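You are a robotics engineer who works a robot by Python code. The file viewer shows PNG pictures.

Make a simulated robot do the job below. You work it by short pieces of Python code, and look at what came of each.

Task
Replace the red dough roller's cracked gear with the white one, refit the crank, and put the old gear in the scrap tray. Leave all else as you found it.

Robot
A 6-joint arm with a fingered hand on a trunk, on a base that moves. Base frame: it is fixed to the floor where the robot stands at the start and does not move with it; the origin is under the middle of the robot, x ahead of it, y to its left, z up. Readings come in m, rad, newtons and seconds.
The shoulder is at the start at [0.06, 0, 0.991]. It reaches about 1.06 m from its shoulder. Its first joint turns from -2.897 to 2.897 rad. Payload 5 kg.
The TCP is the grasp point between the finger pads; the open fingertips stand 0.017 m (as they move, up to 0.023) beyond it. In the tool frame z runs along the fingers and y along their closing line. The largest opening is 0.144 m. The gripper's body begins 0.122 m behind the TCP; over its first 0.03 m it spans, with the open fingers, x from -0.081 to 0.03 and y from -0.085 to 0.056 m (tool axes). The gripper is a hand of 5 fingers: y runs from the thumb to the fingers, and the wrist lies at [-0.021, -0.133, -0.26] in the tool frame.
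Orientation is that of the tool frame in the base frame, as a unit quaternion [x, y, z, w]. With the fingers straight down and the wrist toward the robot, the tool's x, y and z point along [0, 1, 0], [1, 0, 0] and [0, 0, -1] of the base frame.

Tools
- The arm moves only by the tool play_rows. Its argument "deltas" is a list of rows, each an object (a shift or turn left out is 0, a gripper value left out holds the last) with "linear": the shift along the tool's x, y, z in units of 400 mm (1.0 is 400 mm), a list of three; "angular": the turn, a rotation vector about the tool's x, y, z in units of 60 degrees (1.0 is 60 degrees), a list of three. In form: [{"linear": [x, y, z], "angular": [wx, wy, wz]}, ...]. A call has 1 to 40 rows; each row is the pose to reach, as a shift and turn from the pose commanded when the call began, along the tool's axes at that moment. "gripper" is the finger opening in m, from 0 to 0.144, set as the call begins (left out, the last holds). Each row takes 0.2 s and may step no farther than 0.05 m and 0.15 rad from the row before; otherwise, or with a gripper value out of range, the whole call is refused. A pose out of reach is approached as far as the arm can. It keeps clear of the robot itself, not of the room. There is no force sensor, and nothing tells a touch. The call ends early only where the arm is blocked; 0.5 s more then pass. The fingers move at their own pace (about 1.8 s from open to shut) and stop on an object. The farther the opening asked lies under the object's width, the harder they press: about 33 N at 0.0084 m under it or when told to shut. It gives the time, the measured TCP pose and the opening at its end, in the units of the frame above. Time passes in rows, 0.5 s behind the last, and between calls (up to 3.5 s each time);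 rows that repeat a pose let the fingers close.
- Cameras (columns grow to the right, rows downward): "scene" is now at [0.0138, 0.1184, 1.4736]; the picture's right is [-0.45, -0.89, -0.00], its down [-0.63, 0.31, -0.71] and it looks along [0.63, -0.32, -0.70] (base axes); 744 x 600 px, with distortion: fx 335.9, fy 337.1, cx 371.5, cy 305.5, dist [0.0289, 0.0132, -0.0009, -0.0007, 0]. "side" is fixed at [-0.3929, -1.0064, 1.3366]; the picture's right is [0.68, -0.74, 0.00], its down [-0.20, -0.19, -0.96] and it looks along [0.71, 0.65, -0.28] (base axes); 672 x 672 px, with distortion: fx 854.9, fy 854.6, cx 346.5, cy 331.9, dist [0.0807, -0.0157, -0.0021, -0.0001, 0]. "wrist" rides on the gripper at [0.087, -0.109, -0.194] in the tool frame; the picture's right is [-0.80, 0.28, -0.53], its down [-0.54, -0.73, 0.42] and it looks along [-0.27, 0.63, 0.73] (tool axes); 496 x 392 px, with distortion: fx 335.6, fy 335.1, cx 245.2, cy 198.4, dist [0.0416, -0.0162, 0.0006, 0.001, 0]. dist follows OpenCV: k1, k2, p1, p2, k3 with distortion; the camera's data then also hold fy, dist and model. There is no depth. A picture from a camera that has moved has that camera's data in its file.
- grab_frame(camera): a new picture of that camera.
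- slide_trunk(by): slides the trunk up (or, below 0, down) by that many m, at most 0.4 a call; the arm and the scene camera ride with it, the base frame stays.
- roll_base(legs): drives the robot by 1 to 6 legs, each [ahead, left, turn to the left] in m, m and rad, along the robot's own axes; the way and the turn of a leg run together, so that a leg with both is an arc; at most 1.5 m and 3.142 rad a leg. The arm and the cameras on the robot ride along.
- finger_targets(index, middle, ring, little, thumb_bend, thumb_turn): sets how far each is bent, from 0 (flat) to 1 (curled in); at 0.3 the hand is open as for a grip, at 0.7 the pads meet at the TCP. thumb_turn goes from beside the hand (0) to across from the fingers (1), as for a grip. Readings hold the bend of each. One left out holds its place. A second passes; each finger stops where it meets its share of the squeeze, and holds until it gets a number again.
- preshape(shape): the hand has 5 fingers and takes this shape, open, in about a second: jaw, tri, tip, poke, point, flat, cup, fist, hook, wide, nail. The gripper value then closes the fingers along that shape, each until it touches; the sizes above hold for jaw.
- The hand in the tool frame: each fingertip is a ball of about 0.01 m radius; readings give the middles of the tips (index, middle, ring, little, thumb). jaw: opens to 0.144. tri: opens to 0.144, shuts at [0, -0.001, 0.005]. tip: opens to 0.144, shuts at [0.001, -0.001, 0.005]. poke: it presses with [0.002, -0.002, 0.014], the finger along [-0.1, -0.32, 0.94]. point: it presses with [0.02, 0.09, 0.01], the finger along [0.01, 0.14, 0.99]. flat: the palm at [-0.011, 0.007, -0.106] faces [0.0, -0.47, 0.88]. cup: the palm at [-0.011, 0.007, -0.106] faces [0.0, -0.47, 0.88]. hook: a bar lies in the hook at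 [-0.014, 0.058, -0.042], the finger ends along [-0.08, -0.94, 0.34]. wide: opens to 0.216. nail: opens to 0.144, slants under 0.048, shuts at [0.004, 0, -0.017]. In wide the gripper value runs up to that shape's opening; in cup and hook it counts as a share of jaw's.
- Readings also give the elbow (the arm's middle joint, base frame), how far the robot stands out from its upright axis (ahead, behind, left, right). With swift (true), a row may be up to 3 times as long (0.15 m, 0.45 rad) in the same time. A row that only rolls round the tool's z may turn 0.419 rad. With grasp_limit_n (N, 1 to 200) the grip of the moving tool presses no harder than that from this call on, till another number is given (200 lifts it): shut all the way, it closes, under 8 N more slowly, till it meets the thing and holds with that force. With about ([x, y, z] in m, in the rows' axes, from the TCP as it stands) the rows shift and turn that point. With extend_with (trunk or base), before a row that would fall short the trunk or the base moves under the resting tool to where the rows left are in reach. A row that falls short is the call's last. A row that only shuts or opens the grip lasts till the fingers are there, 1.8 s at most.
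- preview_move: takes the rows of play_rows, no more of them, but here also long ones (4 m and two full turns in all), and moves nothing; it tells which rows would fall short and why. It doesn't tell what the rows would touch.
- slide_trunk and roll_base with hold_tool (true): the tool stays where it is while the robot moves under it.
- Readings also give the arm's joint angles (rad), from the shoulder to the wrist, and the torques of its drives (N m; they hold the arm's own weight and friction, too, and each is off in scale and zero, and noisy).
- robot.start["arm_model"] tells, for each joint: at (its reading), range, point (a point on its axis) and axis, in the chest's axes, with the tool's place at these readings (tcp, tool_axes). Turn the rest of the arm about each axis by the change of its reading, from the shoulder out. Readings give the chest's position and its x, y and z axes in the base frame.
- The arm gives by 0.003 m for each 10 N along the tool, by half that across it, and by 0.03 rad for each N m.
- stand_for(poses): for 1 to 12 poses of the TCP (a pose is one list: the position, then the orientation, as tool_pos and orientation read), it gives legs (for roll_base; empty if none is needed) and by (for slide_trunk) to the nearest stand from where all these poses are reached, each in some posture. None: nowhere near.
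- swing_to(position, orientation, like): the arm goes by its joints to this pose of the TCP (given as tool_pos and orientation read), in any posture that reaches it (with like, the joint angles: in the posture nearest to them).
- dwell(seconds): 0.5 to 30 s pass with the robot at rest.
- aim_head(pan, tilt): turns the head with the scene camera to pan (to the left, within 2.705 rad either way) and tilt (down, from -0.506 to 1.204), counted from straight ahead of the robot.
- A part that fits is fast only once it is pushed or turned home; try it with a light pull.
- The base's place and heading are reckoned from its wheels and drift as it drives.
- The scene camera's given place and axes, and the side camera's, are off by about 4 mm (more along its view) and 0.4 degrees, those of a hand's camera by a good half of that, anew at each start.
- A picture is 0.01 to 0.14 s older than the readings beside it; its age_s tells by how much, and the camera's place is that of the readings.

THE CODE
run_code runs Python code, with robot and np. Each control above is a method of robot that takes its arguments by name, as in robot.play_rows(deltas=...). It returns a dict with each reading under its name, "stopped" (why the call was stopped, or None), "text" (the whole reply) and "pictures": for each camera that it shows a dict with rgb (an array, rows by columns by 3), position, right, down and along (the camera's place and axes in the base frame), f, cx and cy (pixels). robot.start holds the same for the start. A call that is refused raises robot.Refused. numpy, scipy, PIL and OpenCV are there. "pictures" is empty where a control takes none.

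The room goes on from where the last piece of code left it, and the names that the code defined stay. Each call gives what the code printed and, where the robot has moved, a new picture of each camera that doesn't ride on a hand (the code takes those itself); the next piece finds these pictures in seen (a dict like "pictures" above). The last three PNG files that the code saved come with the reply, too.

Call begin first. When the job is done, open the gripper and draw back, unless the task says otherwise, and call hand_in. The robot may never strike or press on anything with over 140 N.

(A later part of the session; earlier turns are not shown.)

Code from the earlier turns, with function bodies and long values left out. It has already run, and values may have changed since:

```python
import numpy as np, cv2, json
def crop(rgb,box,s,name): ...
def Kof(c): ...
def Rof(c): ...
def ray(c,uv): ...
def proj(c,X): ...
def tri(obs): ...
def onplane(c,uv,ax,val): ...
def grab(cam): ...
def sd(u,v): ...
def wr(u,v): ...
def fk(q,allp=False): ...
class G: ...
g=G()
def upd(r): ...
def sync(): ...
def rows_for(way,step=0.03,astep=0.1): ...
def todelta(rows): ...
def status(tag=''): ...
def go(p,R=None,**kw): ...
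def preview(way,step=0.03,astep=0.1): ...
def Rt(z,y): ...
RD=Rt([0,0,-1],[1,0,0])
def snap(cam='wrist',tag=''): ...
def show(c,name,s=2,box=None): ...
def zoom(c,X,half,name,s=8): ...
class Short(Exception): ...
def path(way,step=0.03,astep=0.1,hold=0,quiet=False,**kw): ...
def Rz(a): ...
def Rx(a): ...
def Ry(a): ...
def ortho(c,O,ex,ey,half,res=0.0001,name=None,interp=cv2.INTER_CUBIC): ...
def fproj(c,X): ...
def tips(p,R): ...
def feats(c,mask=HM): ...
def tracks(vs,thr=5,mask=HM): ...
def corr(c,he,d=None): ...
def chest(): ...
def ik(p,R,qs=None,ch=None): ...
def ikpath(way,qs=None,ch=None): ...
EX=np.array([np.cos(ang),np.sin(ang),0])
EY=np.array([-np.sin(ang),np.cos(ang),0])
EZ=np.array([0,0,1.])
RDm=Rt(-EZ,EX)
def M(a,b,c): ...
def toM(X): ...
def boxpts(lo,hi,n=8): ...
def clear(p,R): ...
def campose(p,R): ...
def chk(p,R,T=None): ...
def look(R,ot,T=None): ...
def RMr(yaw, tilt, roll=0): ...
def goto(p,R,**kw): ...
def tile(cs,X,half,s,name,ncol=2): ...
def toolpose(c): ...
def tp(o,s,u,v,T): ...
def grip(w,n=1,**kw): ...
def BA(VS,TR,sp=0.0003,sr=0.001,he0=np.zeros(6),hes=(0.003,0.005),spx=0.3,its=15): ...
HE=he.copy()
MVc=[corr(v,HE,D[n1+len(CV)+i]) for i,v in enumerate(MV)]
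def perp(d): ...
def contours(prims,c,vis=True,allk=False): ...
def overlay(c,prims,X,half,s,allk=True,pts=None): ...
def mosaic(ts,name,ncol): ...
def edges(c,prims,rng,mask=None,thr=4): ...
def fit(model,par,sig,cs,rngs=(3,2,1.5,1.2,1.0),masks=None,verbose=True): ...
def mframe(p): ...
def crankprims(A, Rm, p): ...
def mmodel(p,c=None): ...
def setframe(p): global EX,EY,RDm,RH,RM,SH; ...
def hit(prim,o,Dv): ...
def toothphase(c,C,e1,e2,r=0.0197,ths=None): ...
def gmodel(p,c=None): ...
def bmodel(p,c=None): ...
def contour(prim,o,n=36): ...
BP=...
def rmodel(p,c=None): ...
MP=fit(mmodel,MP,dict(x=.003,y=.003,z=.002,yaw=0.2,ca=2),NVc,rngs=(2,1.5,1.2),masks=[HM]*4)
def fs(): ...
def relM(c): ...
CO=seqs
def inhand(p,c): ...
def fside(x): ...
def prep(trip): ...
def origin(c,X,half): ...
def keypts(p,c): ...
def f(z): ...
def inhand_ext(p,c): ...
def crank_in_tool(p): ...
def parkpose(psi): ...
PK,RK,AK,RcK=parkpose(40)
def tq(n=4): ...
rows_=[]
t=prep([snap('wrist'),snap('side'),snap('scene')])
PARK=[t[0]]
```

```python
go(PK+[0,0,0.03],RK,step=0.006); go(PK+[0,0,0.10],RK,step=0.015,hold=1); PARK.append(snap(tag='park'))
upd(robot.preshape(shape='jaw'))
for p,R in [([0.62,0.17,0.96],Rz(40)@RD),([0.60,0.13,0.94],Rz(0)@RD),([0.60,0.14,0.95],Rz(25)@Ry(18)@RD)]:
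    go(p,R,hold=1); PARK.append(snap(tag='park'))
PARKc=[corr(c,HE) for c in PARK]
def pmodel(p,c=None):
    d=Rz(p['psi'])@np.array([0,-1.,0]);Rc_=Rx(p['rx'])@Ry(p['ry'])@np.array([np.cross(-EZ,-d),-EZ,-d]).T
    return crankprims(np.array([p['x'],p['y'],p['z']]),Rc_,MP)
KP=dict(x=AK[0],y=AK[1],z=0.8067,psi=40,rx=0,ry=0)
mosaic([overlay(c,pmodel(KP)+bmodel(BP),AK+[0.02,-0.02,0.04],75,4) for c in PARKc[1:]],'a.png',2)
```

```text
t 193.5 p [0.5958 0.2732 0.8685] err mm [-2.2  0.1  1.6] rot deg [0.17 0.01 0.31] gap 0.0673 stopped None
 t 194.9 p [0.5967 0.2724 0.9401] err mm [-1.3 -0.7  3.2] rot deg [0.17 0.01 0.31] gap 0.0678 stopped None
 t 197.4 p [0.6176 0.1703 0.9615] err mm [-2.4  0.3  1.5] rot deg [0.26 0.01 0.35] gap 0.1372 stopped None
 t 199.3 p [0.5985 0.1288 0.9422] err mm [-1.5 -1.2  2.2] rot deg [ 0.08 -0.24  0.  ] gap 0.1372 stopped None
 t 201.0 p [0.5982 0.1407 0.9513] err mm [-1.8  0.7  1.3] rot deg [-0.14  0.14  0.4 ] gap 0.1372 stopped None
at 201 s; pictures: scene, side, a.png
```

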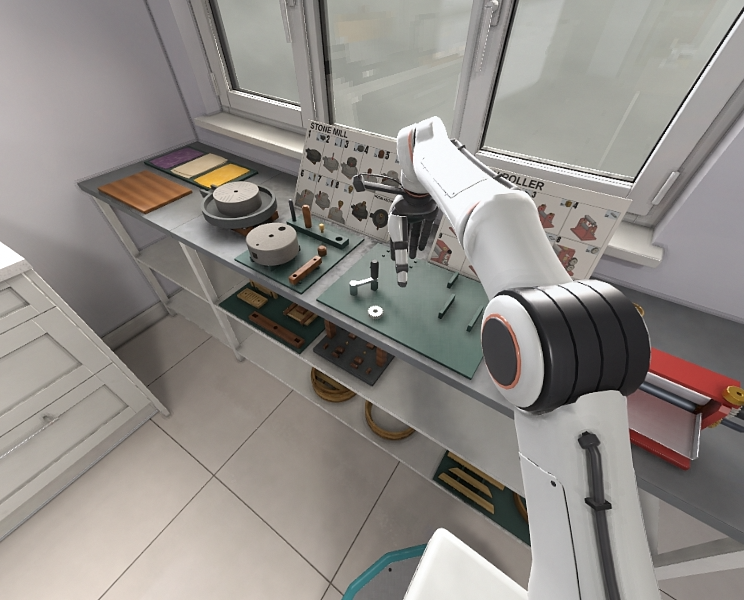

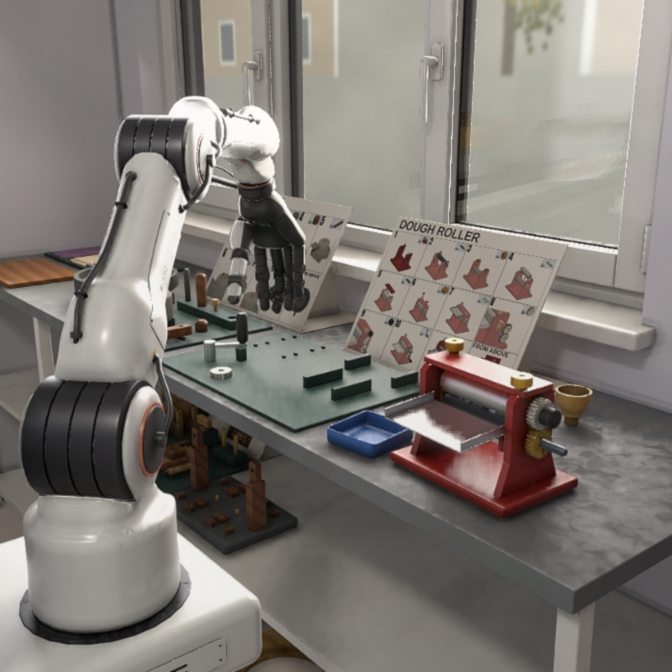

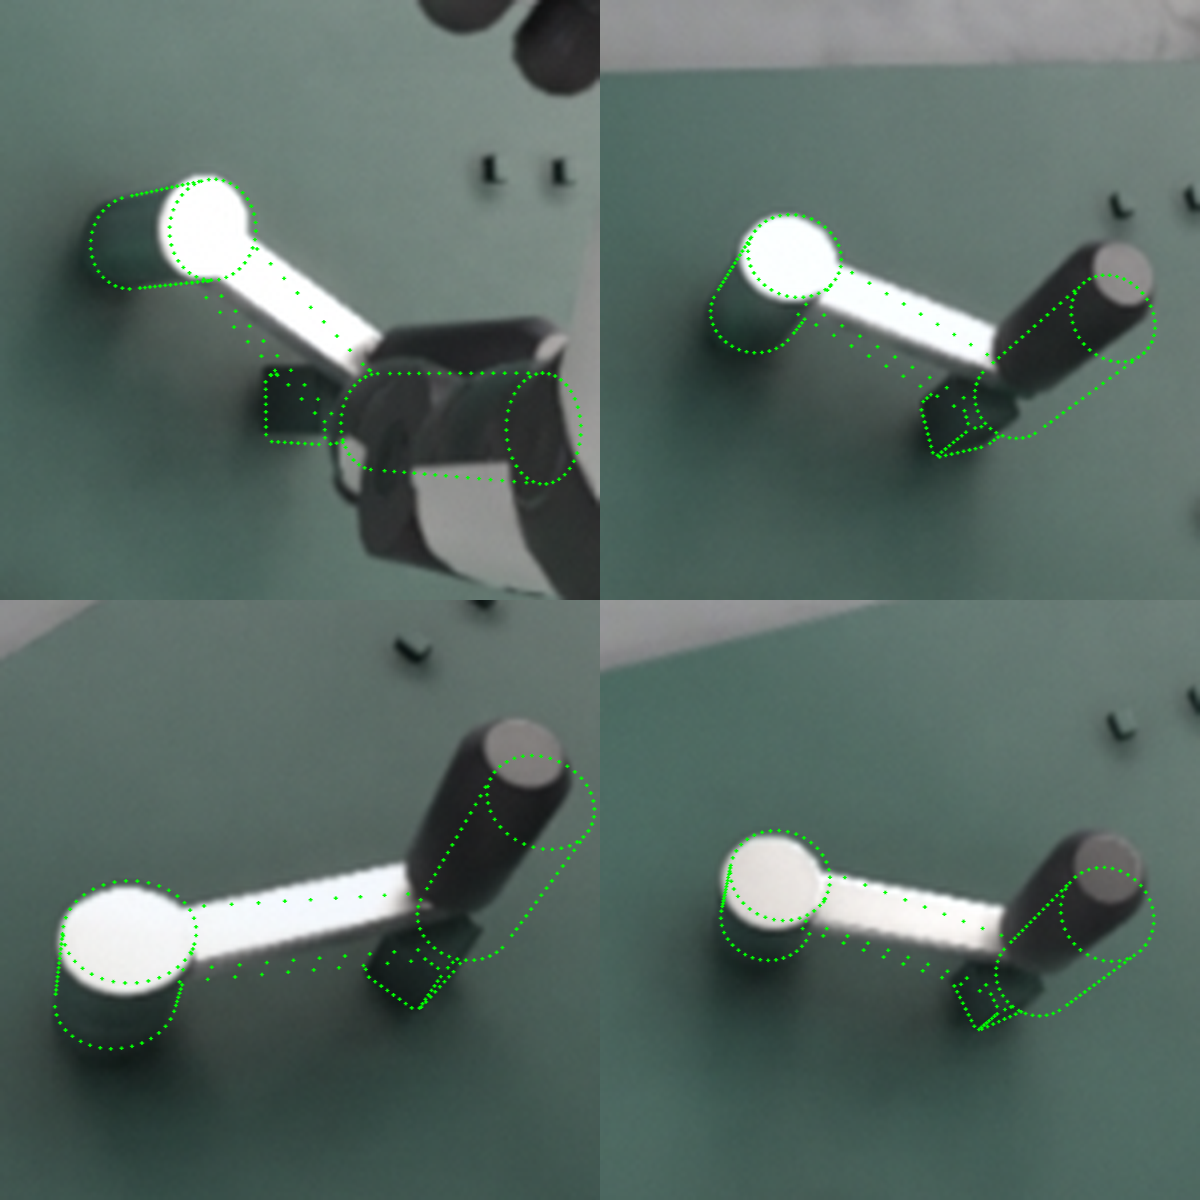

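```python
def pmodel2(p,c=None):
    pr=pmodel(p);pr[0]=pr[0][:4]+('bs',);A=np.array([p['x'],p['y'],p['z']])
    return pr+[('ring',pr[2][2],EZ,p['tr'],'a')]
KP=fit(pmodel2,{**KP,'psi':48,'x':AK[0]-0.001,'y':AK[1]+0.001,'tr':0.007},dict(x=.003,y=.003,z=.002,psi=4,rx=1,ry=1,tr=.001),PARKc[2:],rngs=(3,2,1.5,1.2))
mosaic([overlay(c,pmodel2(KP)+bmodel(BP),AK+[0.02,-0.02,0.04],75,3) for c in PARKc[2:]],'b.png',3)
path([([0.55,0.03,1.05],Rz(10)@RD),([0.53,-0.27,1.12],RDm),(M(-0.01,-0.11,0.22),RDm)])
PV4=[look(RMr(0,0),[0.11,0.0,0.03]),look(RMr(15,15,-25),[0.095,0.02,0.06]),look(RMr(0,45),[0.04,0.0,0.09]),(M(0,-0.085,0.015),RMr(8,80))]
SV=[]
for p,R in PV4:
    chk(p,R); go(p,R,hold=1); SV.append(snap(tag='s'))
SVc=[corr(v,HE) for v in SV]
for c in SVc: c['gamma']=0.7
mosaic([overlay(c,None,M(0,-0.005,0.012),55,6) for c in SVc],'a.png',2)
```

```text
{'x': (np.float64(0.6007), 0.0001), 'y': (np.float64(0.2719), 0.0001), 'z': (np.float64(0.8103), 0.0002), 'psi': (np.float64(51.6984), 0.1242), 'rx': (np.float64(0.3296), 0.1129), 'ry': (np.float64(-2.4487), 0.1748), 'tr': (np.float64(0.0075), 0.0)} n [127, 126, 125] med px 0.24
 t 210.0 p [ 0.4948 -0.6067  1.1051] err mm [-4.  -1.   1.3] rot deg [-0.01 -0.16  0.18] gap 0.1372 stopped None
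[ 0.509 -0.607  0.914] {'bench': 0.094, 'mach': 0.076, 'hub': 0.031, 'handle': 0.069, 'board': 0.293, 'wall': 0.277, 'funnel': 0.228} uv [ 84. 202.] cam rel [-0.109 -0.024  0.223]
 t 212.0 p [ 0.5086 -0.6082  0.914 ] err mm [-0.  -0.7  0.2] rot deg [0.   0.   0.26] gap 0.1372 stopped None
[ 0.493 -0.606  0.904] {'bench': 0.037, 'mach': 0.061, 'hub': 0.023, 'handle': 0.055, 'board': 0.289, 'wall': 0.276, 'funnel': 0.243} uv [110. 210.] cam rel [-0.202 -0.11   0.167]
 t 213.9 p [ 0.4952 -0.6077  0.9039] err mm [ 1.8 -1.5  0.3] rot deg [0.12 0.01 0.04] gap 0.1372 stopped None
[ 0.512 -0.59   0.919] {'bench': 0.046, 'mach': 0.057, 'hub': 0.012, 'handle': 0.042, 'board': 0.274, 'wall': 0.277, 'funnel': 0.22} uv [147. 276.] cam rel [-0.109 -0.167  0.233]
 t 215.9 p [ 0.5114 -0.5904  0.919 ] err mm [-0.3 -0.7 -0.1] rot deg [ 0.08 -0.01  0.16] gap 0.1372 stopped None
[ 0.513 -0.583  0.899] {'bench': 0.011, 'mach': 0.052, 'hub': 0.015, 'handle': 0.0, 'board': 0.269, 'wall': 0.251, 'funnel': 0.213} uv [194. 284.] cam rel [-0.084 -0.273  0.134]
 t 218.0 p [ 0.5122 -0.5845  0.8996] err mm [-0.7 -1.7  0.8] rot deg [0.25 0.07 0.18] gap 0.1372 stopped None
at 218 s; pictures: scene, side, b.png, a.png
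```

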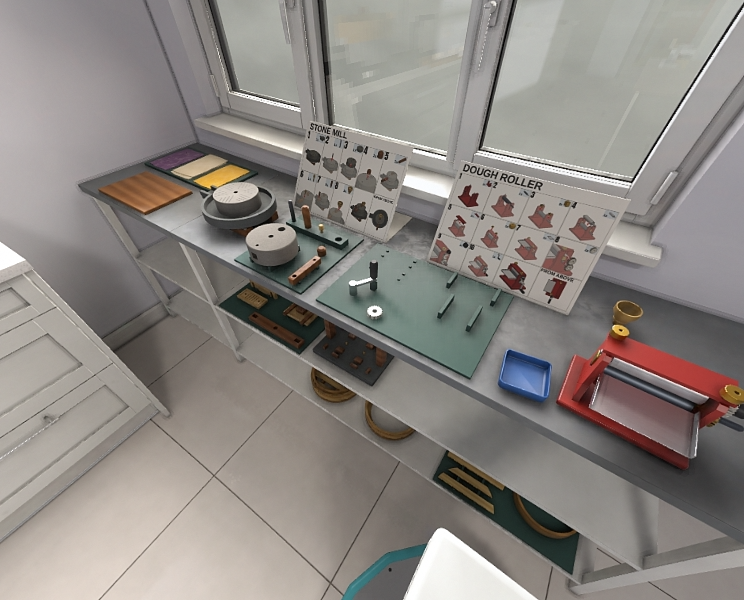

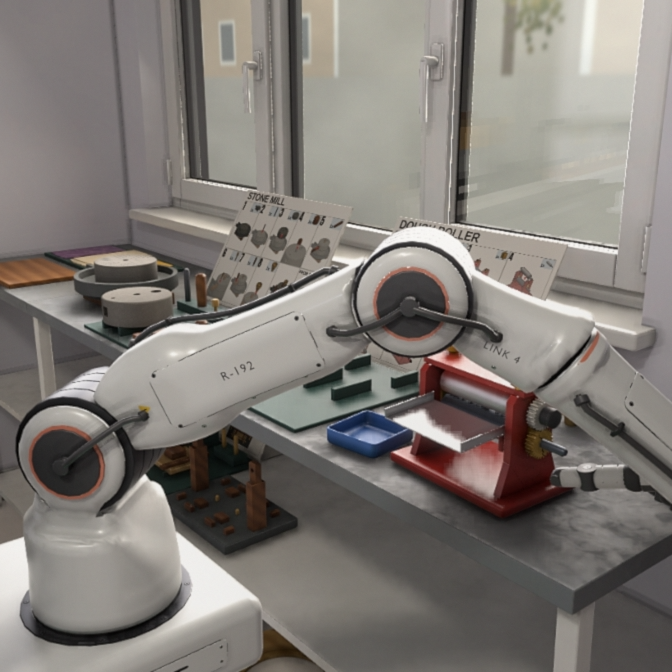

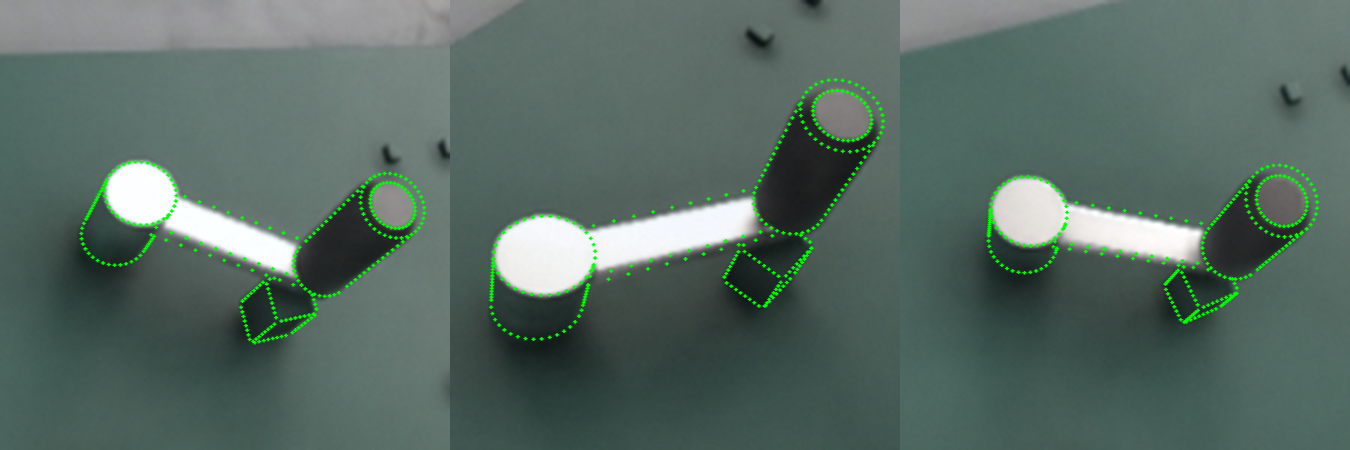

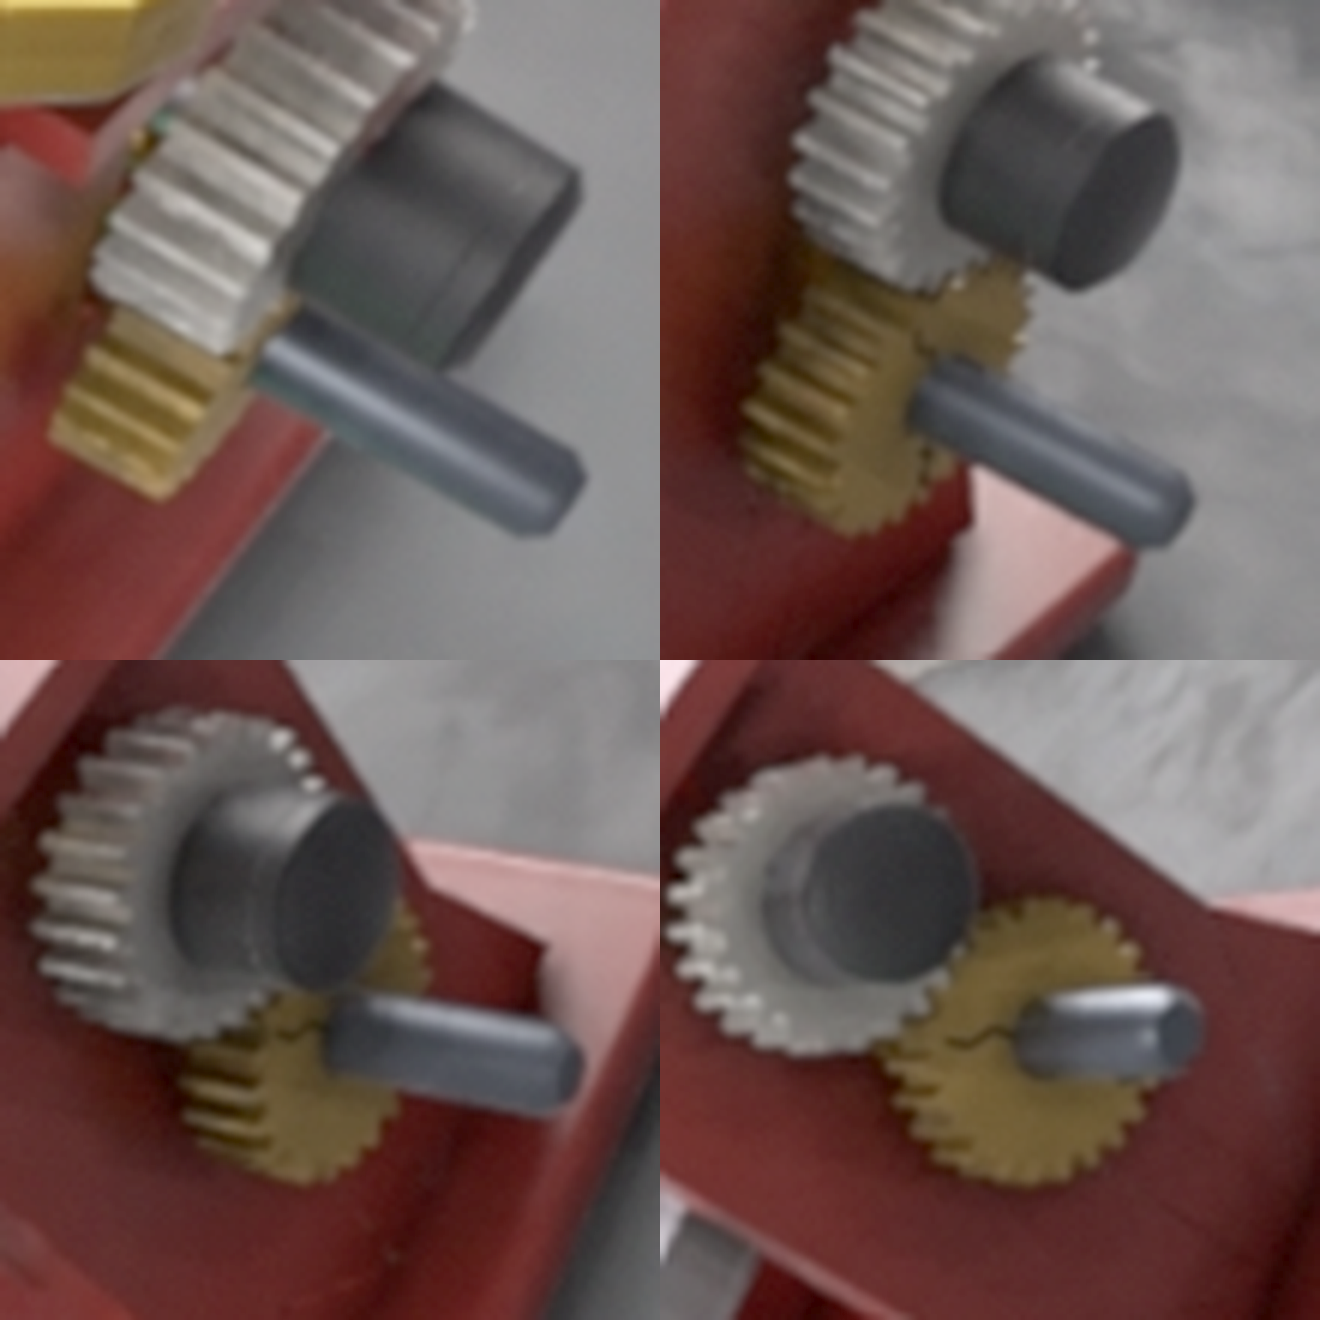

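```python
def smodel(p,c=None):
    A,Rm=mframe(p);ex,ey,ez=Rm.T;U=A+ez*p['cd']+ex*p['cx']
    return [('cyl',A+ey*p['gf'],A-ey*(p['sl']-0.002),p['sr'],'s'),('cyl',A-ey*(p['sl']-0.002),A-ey*p['sl'],p['st'],'b'),('cyl',U,U-ey*p['cl'],p['cr'],'bs'),
      ('gear',U+ey*(p['gt']+p['gf']),U+ey*p['gf'],0.018,'',0.0208,np.radians(p['phu']),ex),('gear',A+ey*(p['gt']+p['gf']),A+ey*p['gf'],0.018,'',0.0208,np.radians(p['phl']),ex)]
SP={**MP,'sr':0.0057,'sl':0.035,'st':0.004,'gf':0.001,'phu':0,'phl':0}
SP=fit(smodel,SP,dict(x=.001,y=.001,z=.001,sr=.001,sl=.003,st=.001),SVc,rngs=(3,2,1.5,1.2))
# tooth phases: angle measured from EX toward EZ
def phases(c,p,dy=0.001):
    A,Rm=mframe(p);ex,ey,ez=Rm.T;U=A+ez*p['cd'];out=[]
    for C,rg in((A,(-85,55)),(A,(-150,-30)),(U,(-60,80)),(U,(-130,-50))):
        out.append(np.round(toothphase(c,C+ey*dy,ex,ez,0.0195,np.radians(np.arange(rg[0],rg[1],15/16))),1))
    return out
for c in SVc[2:]+[corr(CO[-1],HE)]: print(phases(c,SP))
A_,_=mframe(SP)
ims=[ortho(c,A_+EZ*0.02+EY*0.001,EX,EZ,0.045,0.00018) for c in (SVc[3],SVc[2])]
ims=[(255*(im/255.)**0.6).astype(np.uint8) for im in ims]
mosaic(ims,'b.png',2)
mosaic([overlay(c,smodel(SP),M(0,-0.005,0.012),55,6) for c in SVc],'a.png',2)
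```

```text
{'x': (np.float64(0.5286), 0.0001), 'y': (np.float64(-0.4987), 0.0001), 'z': (np.float64(0.8824), 0.0001), 'sr': (np.float64(0.006), 0.0001), 'sl': (np.float64(0.0367), 0.0001), 'st': (np.float64(0.0038), 0.0001)} n [66, 86, 113, 116] med px 0.3
[array([-6.2,  2.6]), array([-6.2,  2.1]), array([-3.2,  6.5]), array([-6.4,  0.7])]
[array([0.2, 1.4]), array([1.5, 1.3]), array([-2.8,  3.2]), array([-3.7,  4.9])]
[array([2. , 5.6]), array([-1.6,  2.5]), array([2.8, 1.4]), array([-5.7,  2.3])]
at 218 s; pictures: b.png, a.png
```

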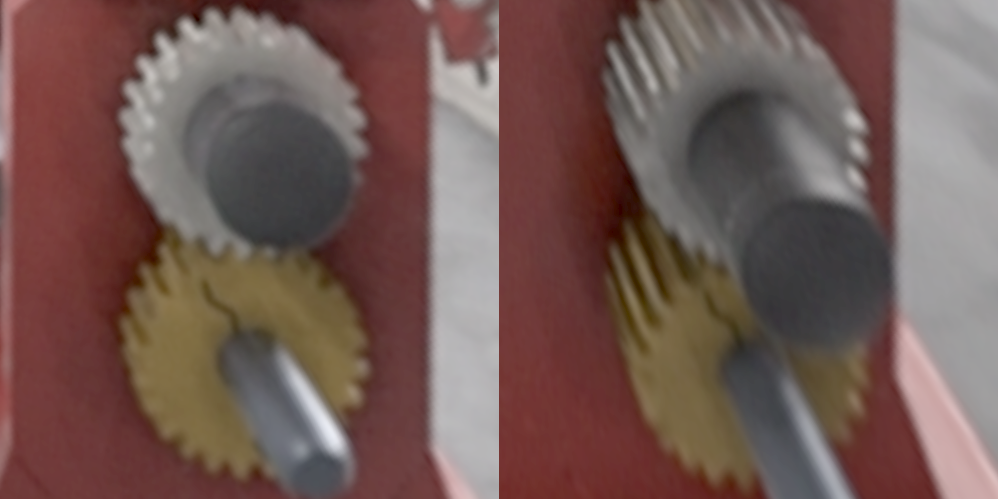

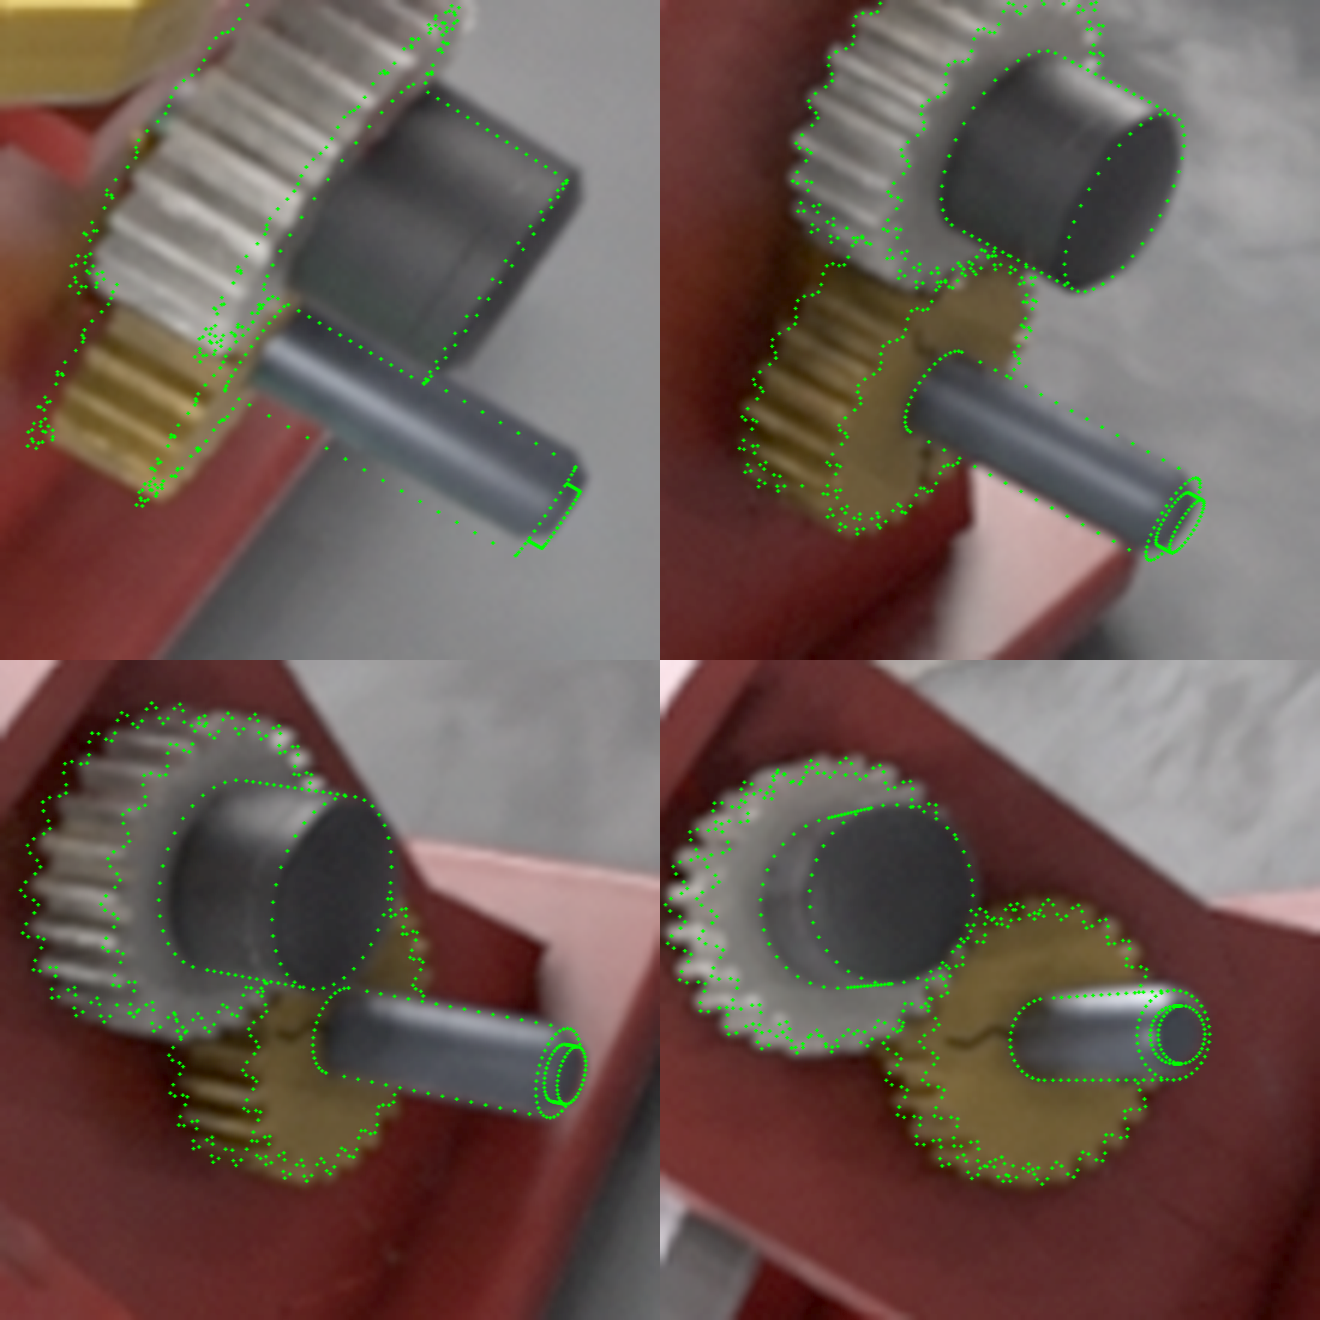

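```python
def shift(pr,d):
    out=[]
    for q in pr:
        q=list(q);q[1]=q[1]+d
        if q[0] in('cyl','gear'): q[2]=q[2]+d
        out.append(tuple(q))
    return out
def perview(model):
    def m(p,c):
        i=c['vi'];return shift(model(p,c),np.array([p['dx%d'%i],p['dy%d'%i],p['dz%d'%i]]))
    return m
def pvfit(model,par,sig,cs,s=0.0008,**kw):
    par=dict(par);sig=dict(sig)
    for i,c in enumerate(cs):
        c['vi']=i
        for a in 'xyz': par.setdefault('d%s%d'%(a,i),0);sig['d%s%d'%(a,i)]=s
    p=fit(perview(model),par,sig,cs,verbose=False,**kw)
    print({k:round(p[k],4) for k in sig if not(k[0]=='d' and k[-1].isdigit())});print(np.round([[p['d%s%d'%(a,i)]*1000 for a in 'xyz'] for i in range(len(cs))],1).tolist());return p
def smodel2(p,c=None):
    pr=smodel(p);A,Rm=mframe(p);ey=Rm[:,1]
    pr[0]=('cyl',A+ey*p['gf'],A-ey*(p['sl']-0.003),p['sr'],'as');pr[1]=('cyl',A-ey*(p['sl']-0.003),A-ey*p['sl'],p['st'],'b');pr[2]=pr[2][:4]+('abs',);return pr
SP2=pvfit(smodel2,{**SP,'x':MP['x'],'y':MP['y'],'z':MP['z'],'sr':0.0055,'sl':0.036,'st':0.0035},dict(x=.001,y=.001,z=.001,sr=.001,sl=.003,st=.001,gf=.001,cd=.0005,cx=.0005),SVc,rngs=(3,2,1.5,1.2,1))
mosaic([overlay(c,perview(smodel2)(SP2,c),M(0,-0.005,0.012),55,6) for c in SVc],'a.png',2)
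O=[(37,158),(51,190),(83,128),(86,212)]
for n,pts in dict(footF=[None,(752,610),None,(903,1163)],footB=[None,(990,235),None,(1160,865)],kneeF=[None,(727,478),(105,870),(858,1047)]).items():
    X_,e=tri([(MVc[i],tp(O[i],4,*p,640)) for i,p in enumerate(pts) if p]);print(n,toM(X_),e)
```

```text
{'x': 0.5288, 'y': -0.4989, 'z': 0.883, 'sr': 0.006, 'sl': 0.0365, 'st': 0.0038, 'gf': 0.0002, 'cd': 0.0389, 'cx': 0.0001}
[[1.2, -0.2, 0.3], [0.6, 1.3, -1.0], [-0.0, 0.3, -1.0], [-1.0, -1.1, 0.7]]
footF [-0.0537  0.0204 -0.0695] [[0.0, 0.1], [0.0, -0.1]]
footB [ 0.0559  0.0194 -0.0688] [[0.0, 0.0], [-0.0, -0.0]]
kneeF [-0.0379  0.0202 -0.0254] [[-1.6, -1.8], [-0.5, 4.1], [-2.1, -1.0]]
at 218 s; pictures: a.png
```

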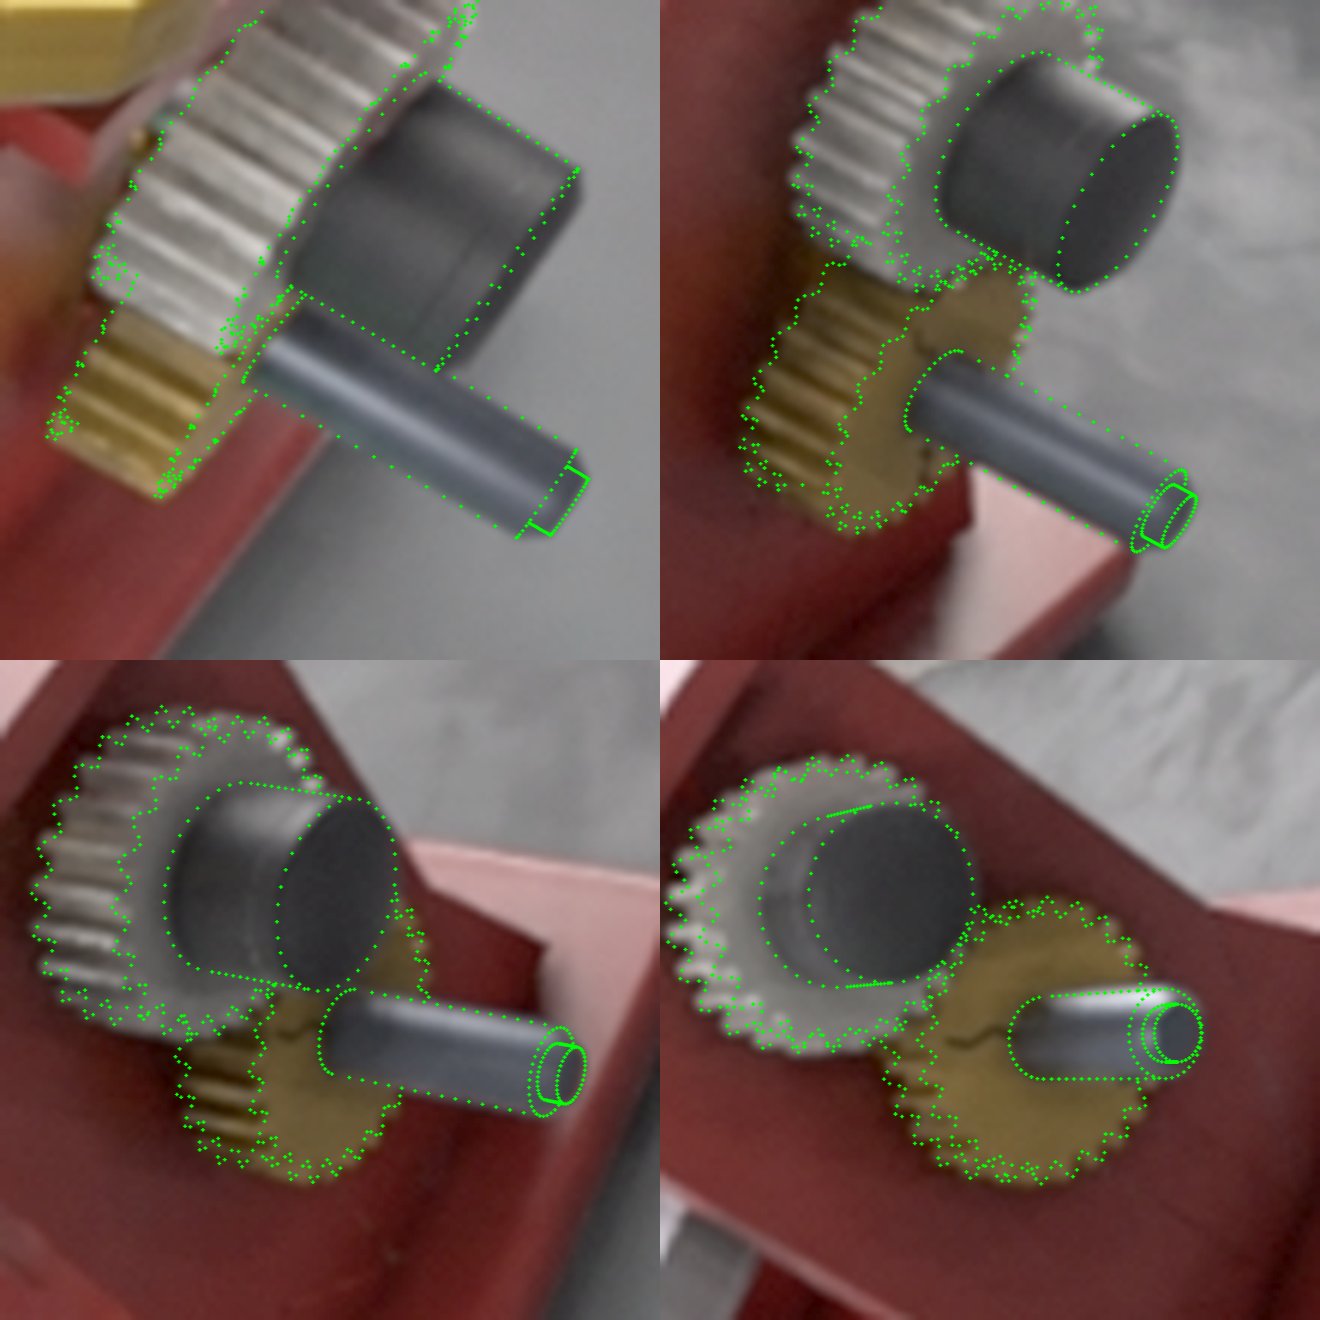

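```python
SP.update({k:SP2[k] for k in('sr','sl','st','gf')}); SP['cd']=0.0392
SP.update(x=0.5281,y=-0.4990,z=0.8834); setframe(SP)
RG=RMr(0,82); GT=np.array([0.0,0.0012,0.005])
PG=M(0,0.005,0)-RG@GT
go(PG-0.085*RG[:,2],RG)
upd(robot.preshape(shape='tri')); grip(0.066,2,grasp_limit_n=22); fs()
upd(robot.aim_head(pan=-0.3,tilt=0.85))
go(PG-0.03*RG[:,2],RG,step=0.012,hold=1); ca=snap(tag='og0'); 
go(PG,RG,step=0.006,hold=1); cb_=snap(tag='og1'); print(g.r['joint torques'])
print(toM(g.p+np.array(g.r['fingertips'])@g.R.T))
ts=[]
for c in (ca,cb_):
    cc=corr(c,HE);cc['gamma']=0.7;ts.append(overlay(cc,smodel2(SP),M(0,-0.005,0.005),70,5))
mosaic(ts,'a.png',2)
zoom(snap('side'),M(0,-0.03,-0.03),80,'b.png',5)
```

```text
t 221.0 p [ 0.513  -0.583   0.8965] err mm [ 0.6 -1.3  0.6] rot deg [ 0.35  0.02 -0.04] gap 0.1372 stopped None
gap 0.0658 tri [0.52, 0.52, 0.95, 0.96, 0.51, 1.0] [[0.0121, 0.0425, 0.0071], [-0.0125, 0.0422, 0.0049], [-0.0343, -0.0105, -0.0787], [-0.0514, -0.0116, -0.088], [0.0, -0.044, 0.0041]]
 t 227.0 p [ 0.5212 -0.53    0.8889] err mm [-0.6 -2.   0.6] rot deg [0.24 0.15 0.06] gap 0.0659 stopped None
 t 228.3 p [ 0.5268 -0.4983  0.8838] err mm [-0.1  0.4 -0.3] rot deg [0.24 0.15 0.06] gap 0.0659 stopped None
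[0.25, -30.75, -0.25, -10.96, 2.5, 2.85, -0.23]
[[ 0.0416  0.0074  0.0118]
 [ 0.0421  0.0038 -0.0117]
 [-0.0119 -0.0822 -0.0229]
 [-0.013  -0.0937 -0.0386]
 [-0.0454  0.0045 -0.    ]]
b.png origin 477 398 scale 5
at 228 s; pictures: scene, side, a.png, b.png
```

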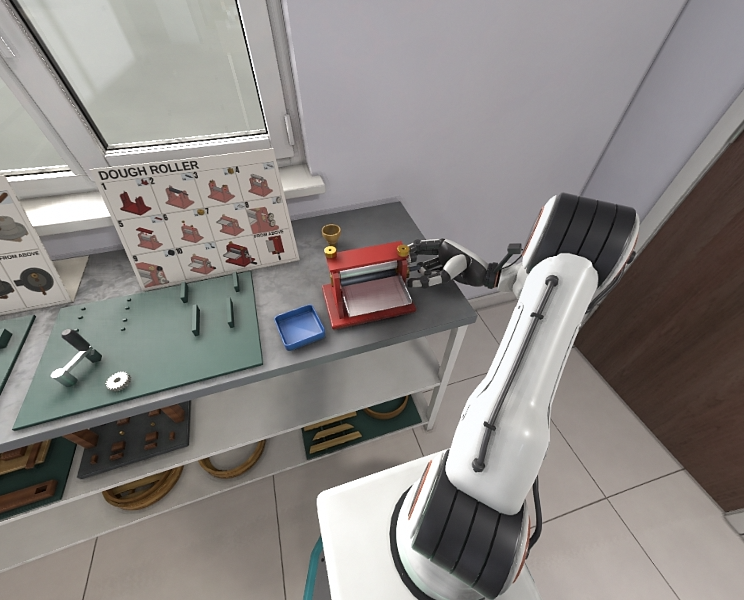

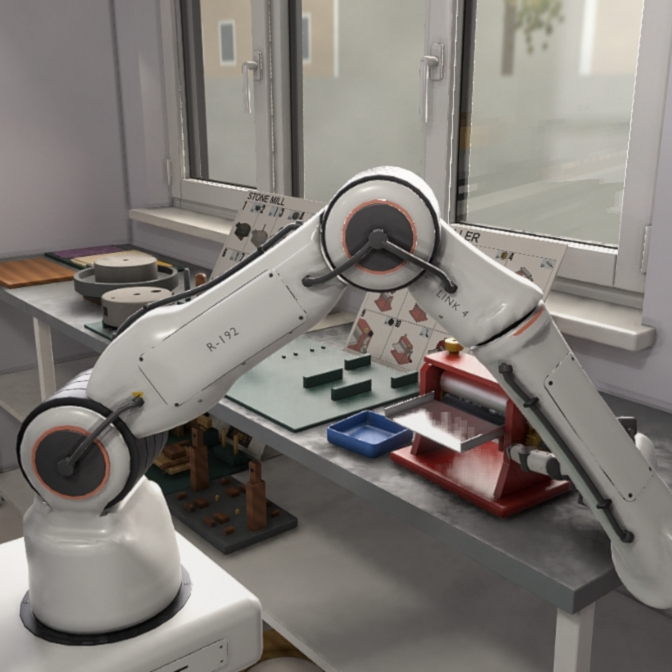

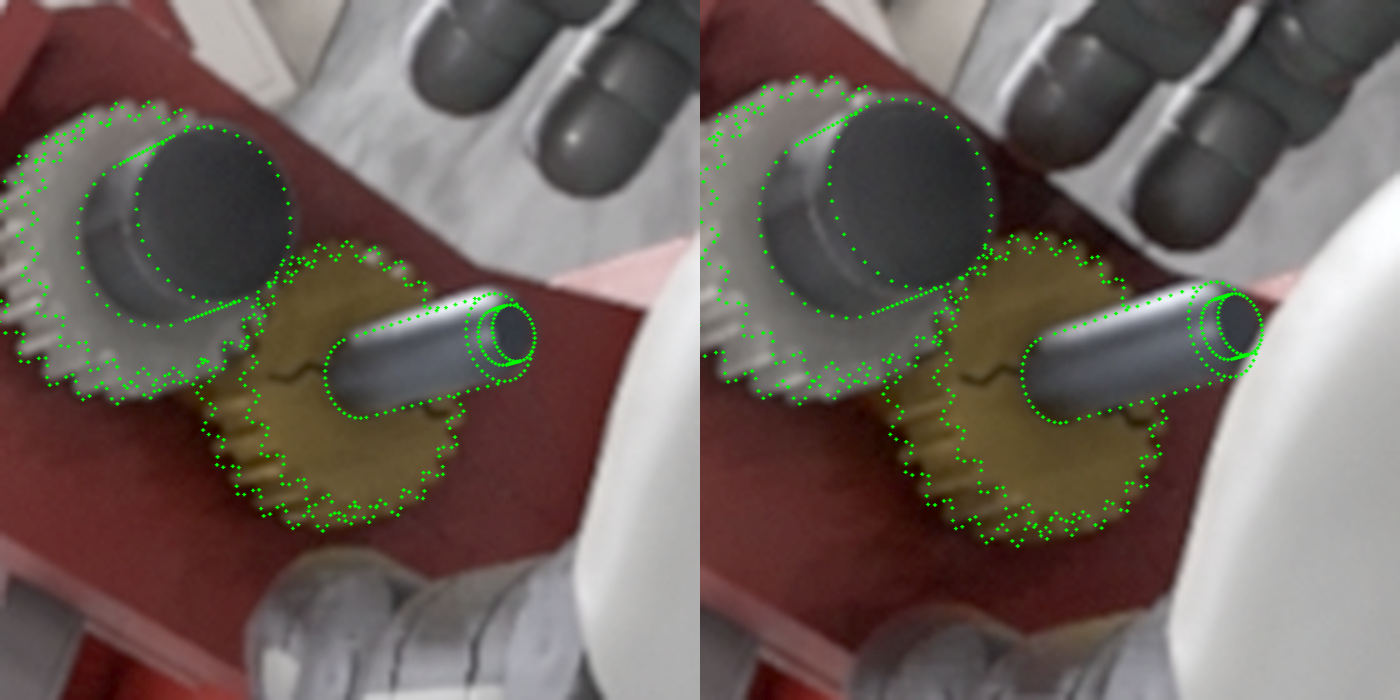

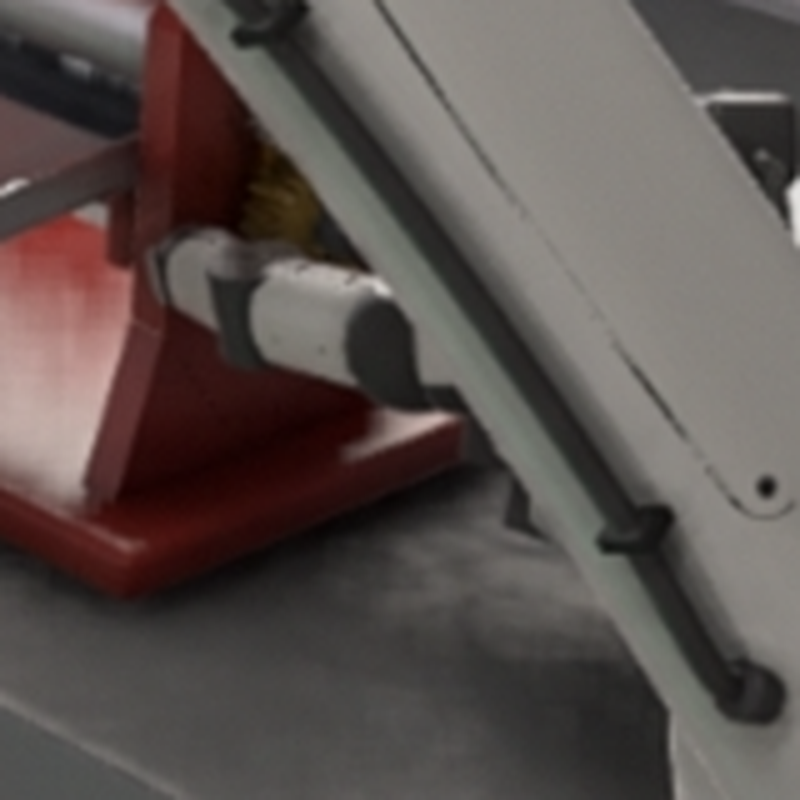

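```python
grip(0.02,3,grasp_limit_n=22); fs(); status(); print(g.r['joint torques'])
OG=[snap(tag='og grip')]
for d in (0.004,0.010):
    go(PG-d*EY,RG,step=0.002,hold=1); c=snap(tag='og %g'%d); OG.append(c); print(d,relM(c)-toM(PG),g.r['joint torques']); fs()
def ov(c,prims,X,half,s,gamma=0.7,**kw):
    cc=corr(c,HE);cc['gamma']=gamma;return overlay(cc,prims,X,half,s,**kw)
mosaic([ov(c,smodel2(SP)[:3],M(0,-0.005,0.005),70,4) for c in OG],'a.png',3)
```

```text
gap 0.037 tri [0.54, 0.64, 1.0, 1.0, 0.61, 1.0] [[0.0131, 0.0373, 0.0066], [-0.0127, 0.0218, 0.0056], [-0.0345, -0.009, -0.0903], [-0.053, -0.0087, -0.0981], [0.0008, -0.0267, 0.0037]]
 t 230.2 p [ 0.527  -0.4987  0.8836] err mm [ 0.1  0.  -0.5] rot deg [ 0.21  0.42 -0.24] gap 0.037 stopped None
[-0.67, -31.17, -0.25, -10.79, 2.24, 3.1, -0.21]
 t 231.0 p [ 0.5261 -0.5002  0.8846] err mm [-0.1  2.5  0.5] rot deg [0.33 0.44 0.1 ] gap 0.0369 stopped None
0.004 [ 0.0002 -0.0027 -0.001 ] [3.21, -30.2, -0.18, -11.51, 2.7, 2.77, -0.21]
gap 0.0369 tri [0.54, 0.64, 1.0, 1.0, 0.61, 1.0] [[0.0131, 0.0373, 0.0066], [-0.0127, 0.0218, 0.0056], [-0.0355, -0.0063, -0.0923], [-0.0533, -0.0067, -0.1006], [0.0008, -0.0267, 0.0037]]
 t 232.0 p [ 0.5241 -0.5088  0.8839] err mm [-1.1 -0.2 -0.2] rot deg [0.3  0.1  0.24] gap 0.0327 stopped None
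0.01 [-0.0007 -0.0112 -0.0005] [0.08, -30.83, -0.16, -12.36, 3.36, 3.15, 0.0]
gap 0.0327 tri [0.62, 0.63, 1.0, 1.0, 0.61, 1.0] [[0.0121, 0.0264, 0.0042], [-0.0135, 0.0231, 0.0061], [-0.0355, -0.0063, -0.0923], [-0.0533, -0.0067, -0.1006], [0.0013, -0.025, 0.0037]]
at 232 s; pictures: scene, side, a.png
```

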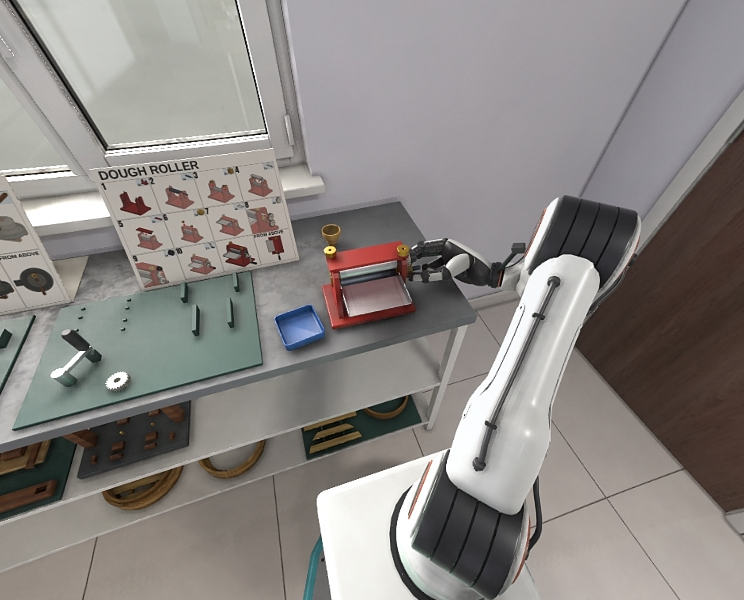

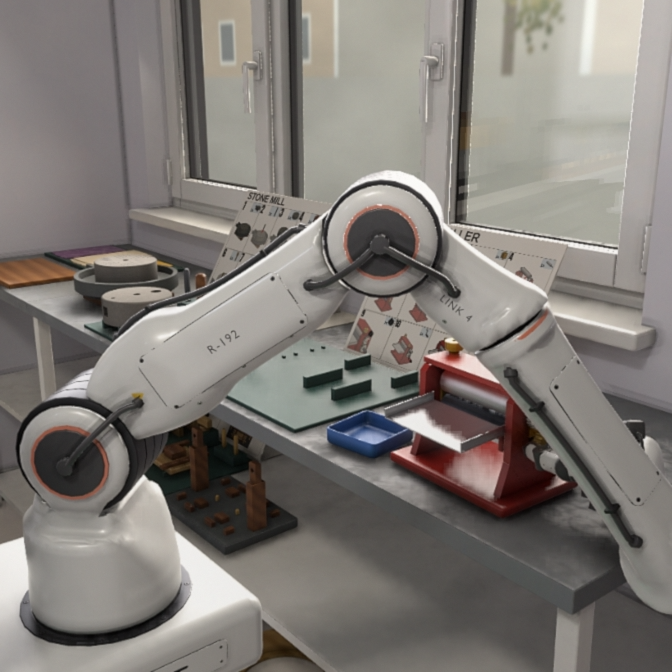

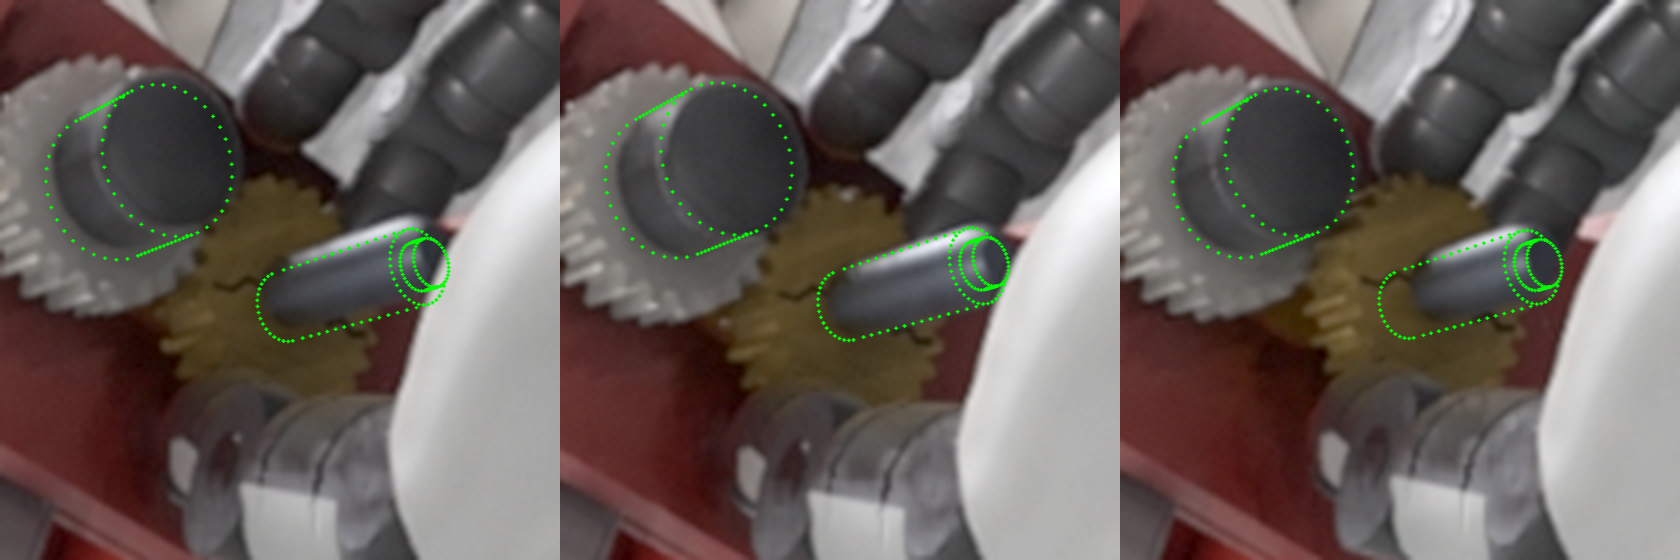

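```python
OG2=[]
for d in (0.02,0.034,0.046,0.06):
    go(PG-d*EY-0.0004*EX,RG,step=0.003,hold=1); c=snap(tag='og %g'%d); OG2.append(c); print(d,relM(c)-toM(PG),g.r['joint torques']); fs()
mosaic([ov(c,None,M(0,-0.02,0.005),70,4) for c in OG2],'a.png',2)
```

```text
t 233.2 p [ 0.5224 -0.5176  0.8846] err mm [-0.7  0.8  0.5] rot deg [0.32 0.33 0.22] gap 0.0317 stopped None
0.02 [-0.0004 -0.0203 -0.0006] [-0.28, -31.05, -0.07, -12.04, 3.14, 3.09, -0.05]
gap 0.0317 tri [0.61, 0.62, 1.0, 1.0, 0.61, 1.0] [[0.0113, 0.0271, 0.0046], [-0.0121, 0.0242, 0.0067], [-0.0355, -0.0063, -0.0923], [-0.0533, -0.0067, -0.1006], [-0.0007, -0.0243, 0.0039]]
 t 234.4 p [ 0.5196 -0.5332  0.8851] err mm [-1.1 -1.   1. ] rot deg [0.31 0.21 0.12] gap 0.0322 stopped None
0.034 [-0.0013 -0.0354  0.0001] [-0.08, -31.53, 0.06, -12.38, 3.3, 2.8, 0.05]
gap 0.0322 tri [0.61, 0.63, 1.0, 1.0, 0.61, 1.0] [[0.0113, 0.0271, 0.0046], [-0.0136, 0.0231, 0.0058], [-0.0355, -0.0063, -0.0923], [-0.0533, -0.0067, -0.1006], [-0.0007, -0.0243, 0.0039]]
 t 235.5 p [ 0.5195 -0.5449  0.8839] err mm [ 0.9 -0.9 -0.2] rot deg [0.12 0.06 0.19] gap 0.0324 stopped None
0.046 [ 0.0002 -0.0469 -0.0006] [-0.51, -31.35, -0.45, -11.58, 2.56, 2.87, -0.04]
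gap 0.0324 tri [0.61, 0.63, 1.0, 1.0, 0.61, 1.0] [[0.0113, 0.0271, 0.0046], [-0.0126, 0.024, 0.0062], [-0.0355, -0.0063, -0.0923], [-0.0533, -0.0067, -0.1006], [0.0008, -0.0247, 0.0028]]
 t 236.9 p [ 0.5166 -0.5586  0.8846] err mm [ 0.4 -0.8  0.5] rot deg [0.12 0.06 0.19] gap 0.0332 stopped None
0.06 [ 0.0003 -0.0606 -0.0005] [-0.22, -32.44, -0.01, -11.31, 2.66, 2.9, 0.0]
gap 0.0332 tri [0.62, 0.62, 1.0, 1.0, 0.62, 1.0] [[0.0125, 0.0262, 0.0042], [-0.0125, 0.0239, 0.0055], [-0.0355, -0.0063, -0.0923], [-0.0533, -0.0067, -0.1006], [-0.0007, -0.0251, 0.0043]]
at 237 s; pictures: scene, side, a.png
```

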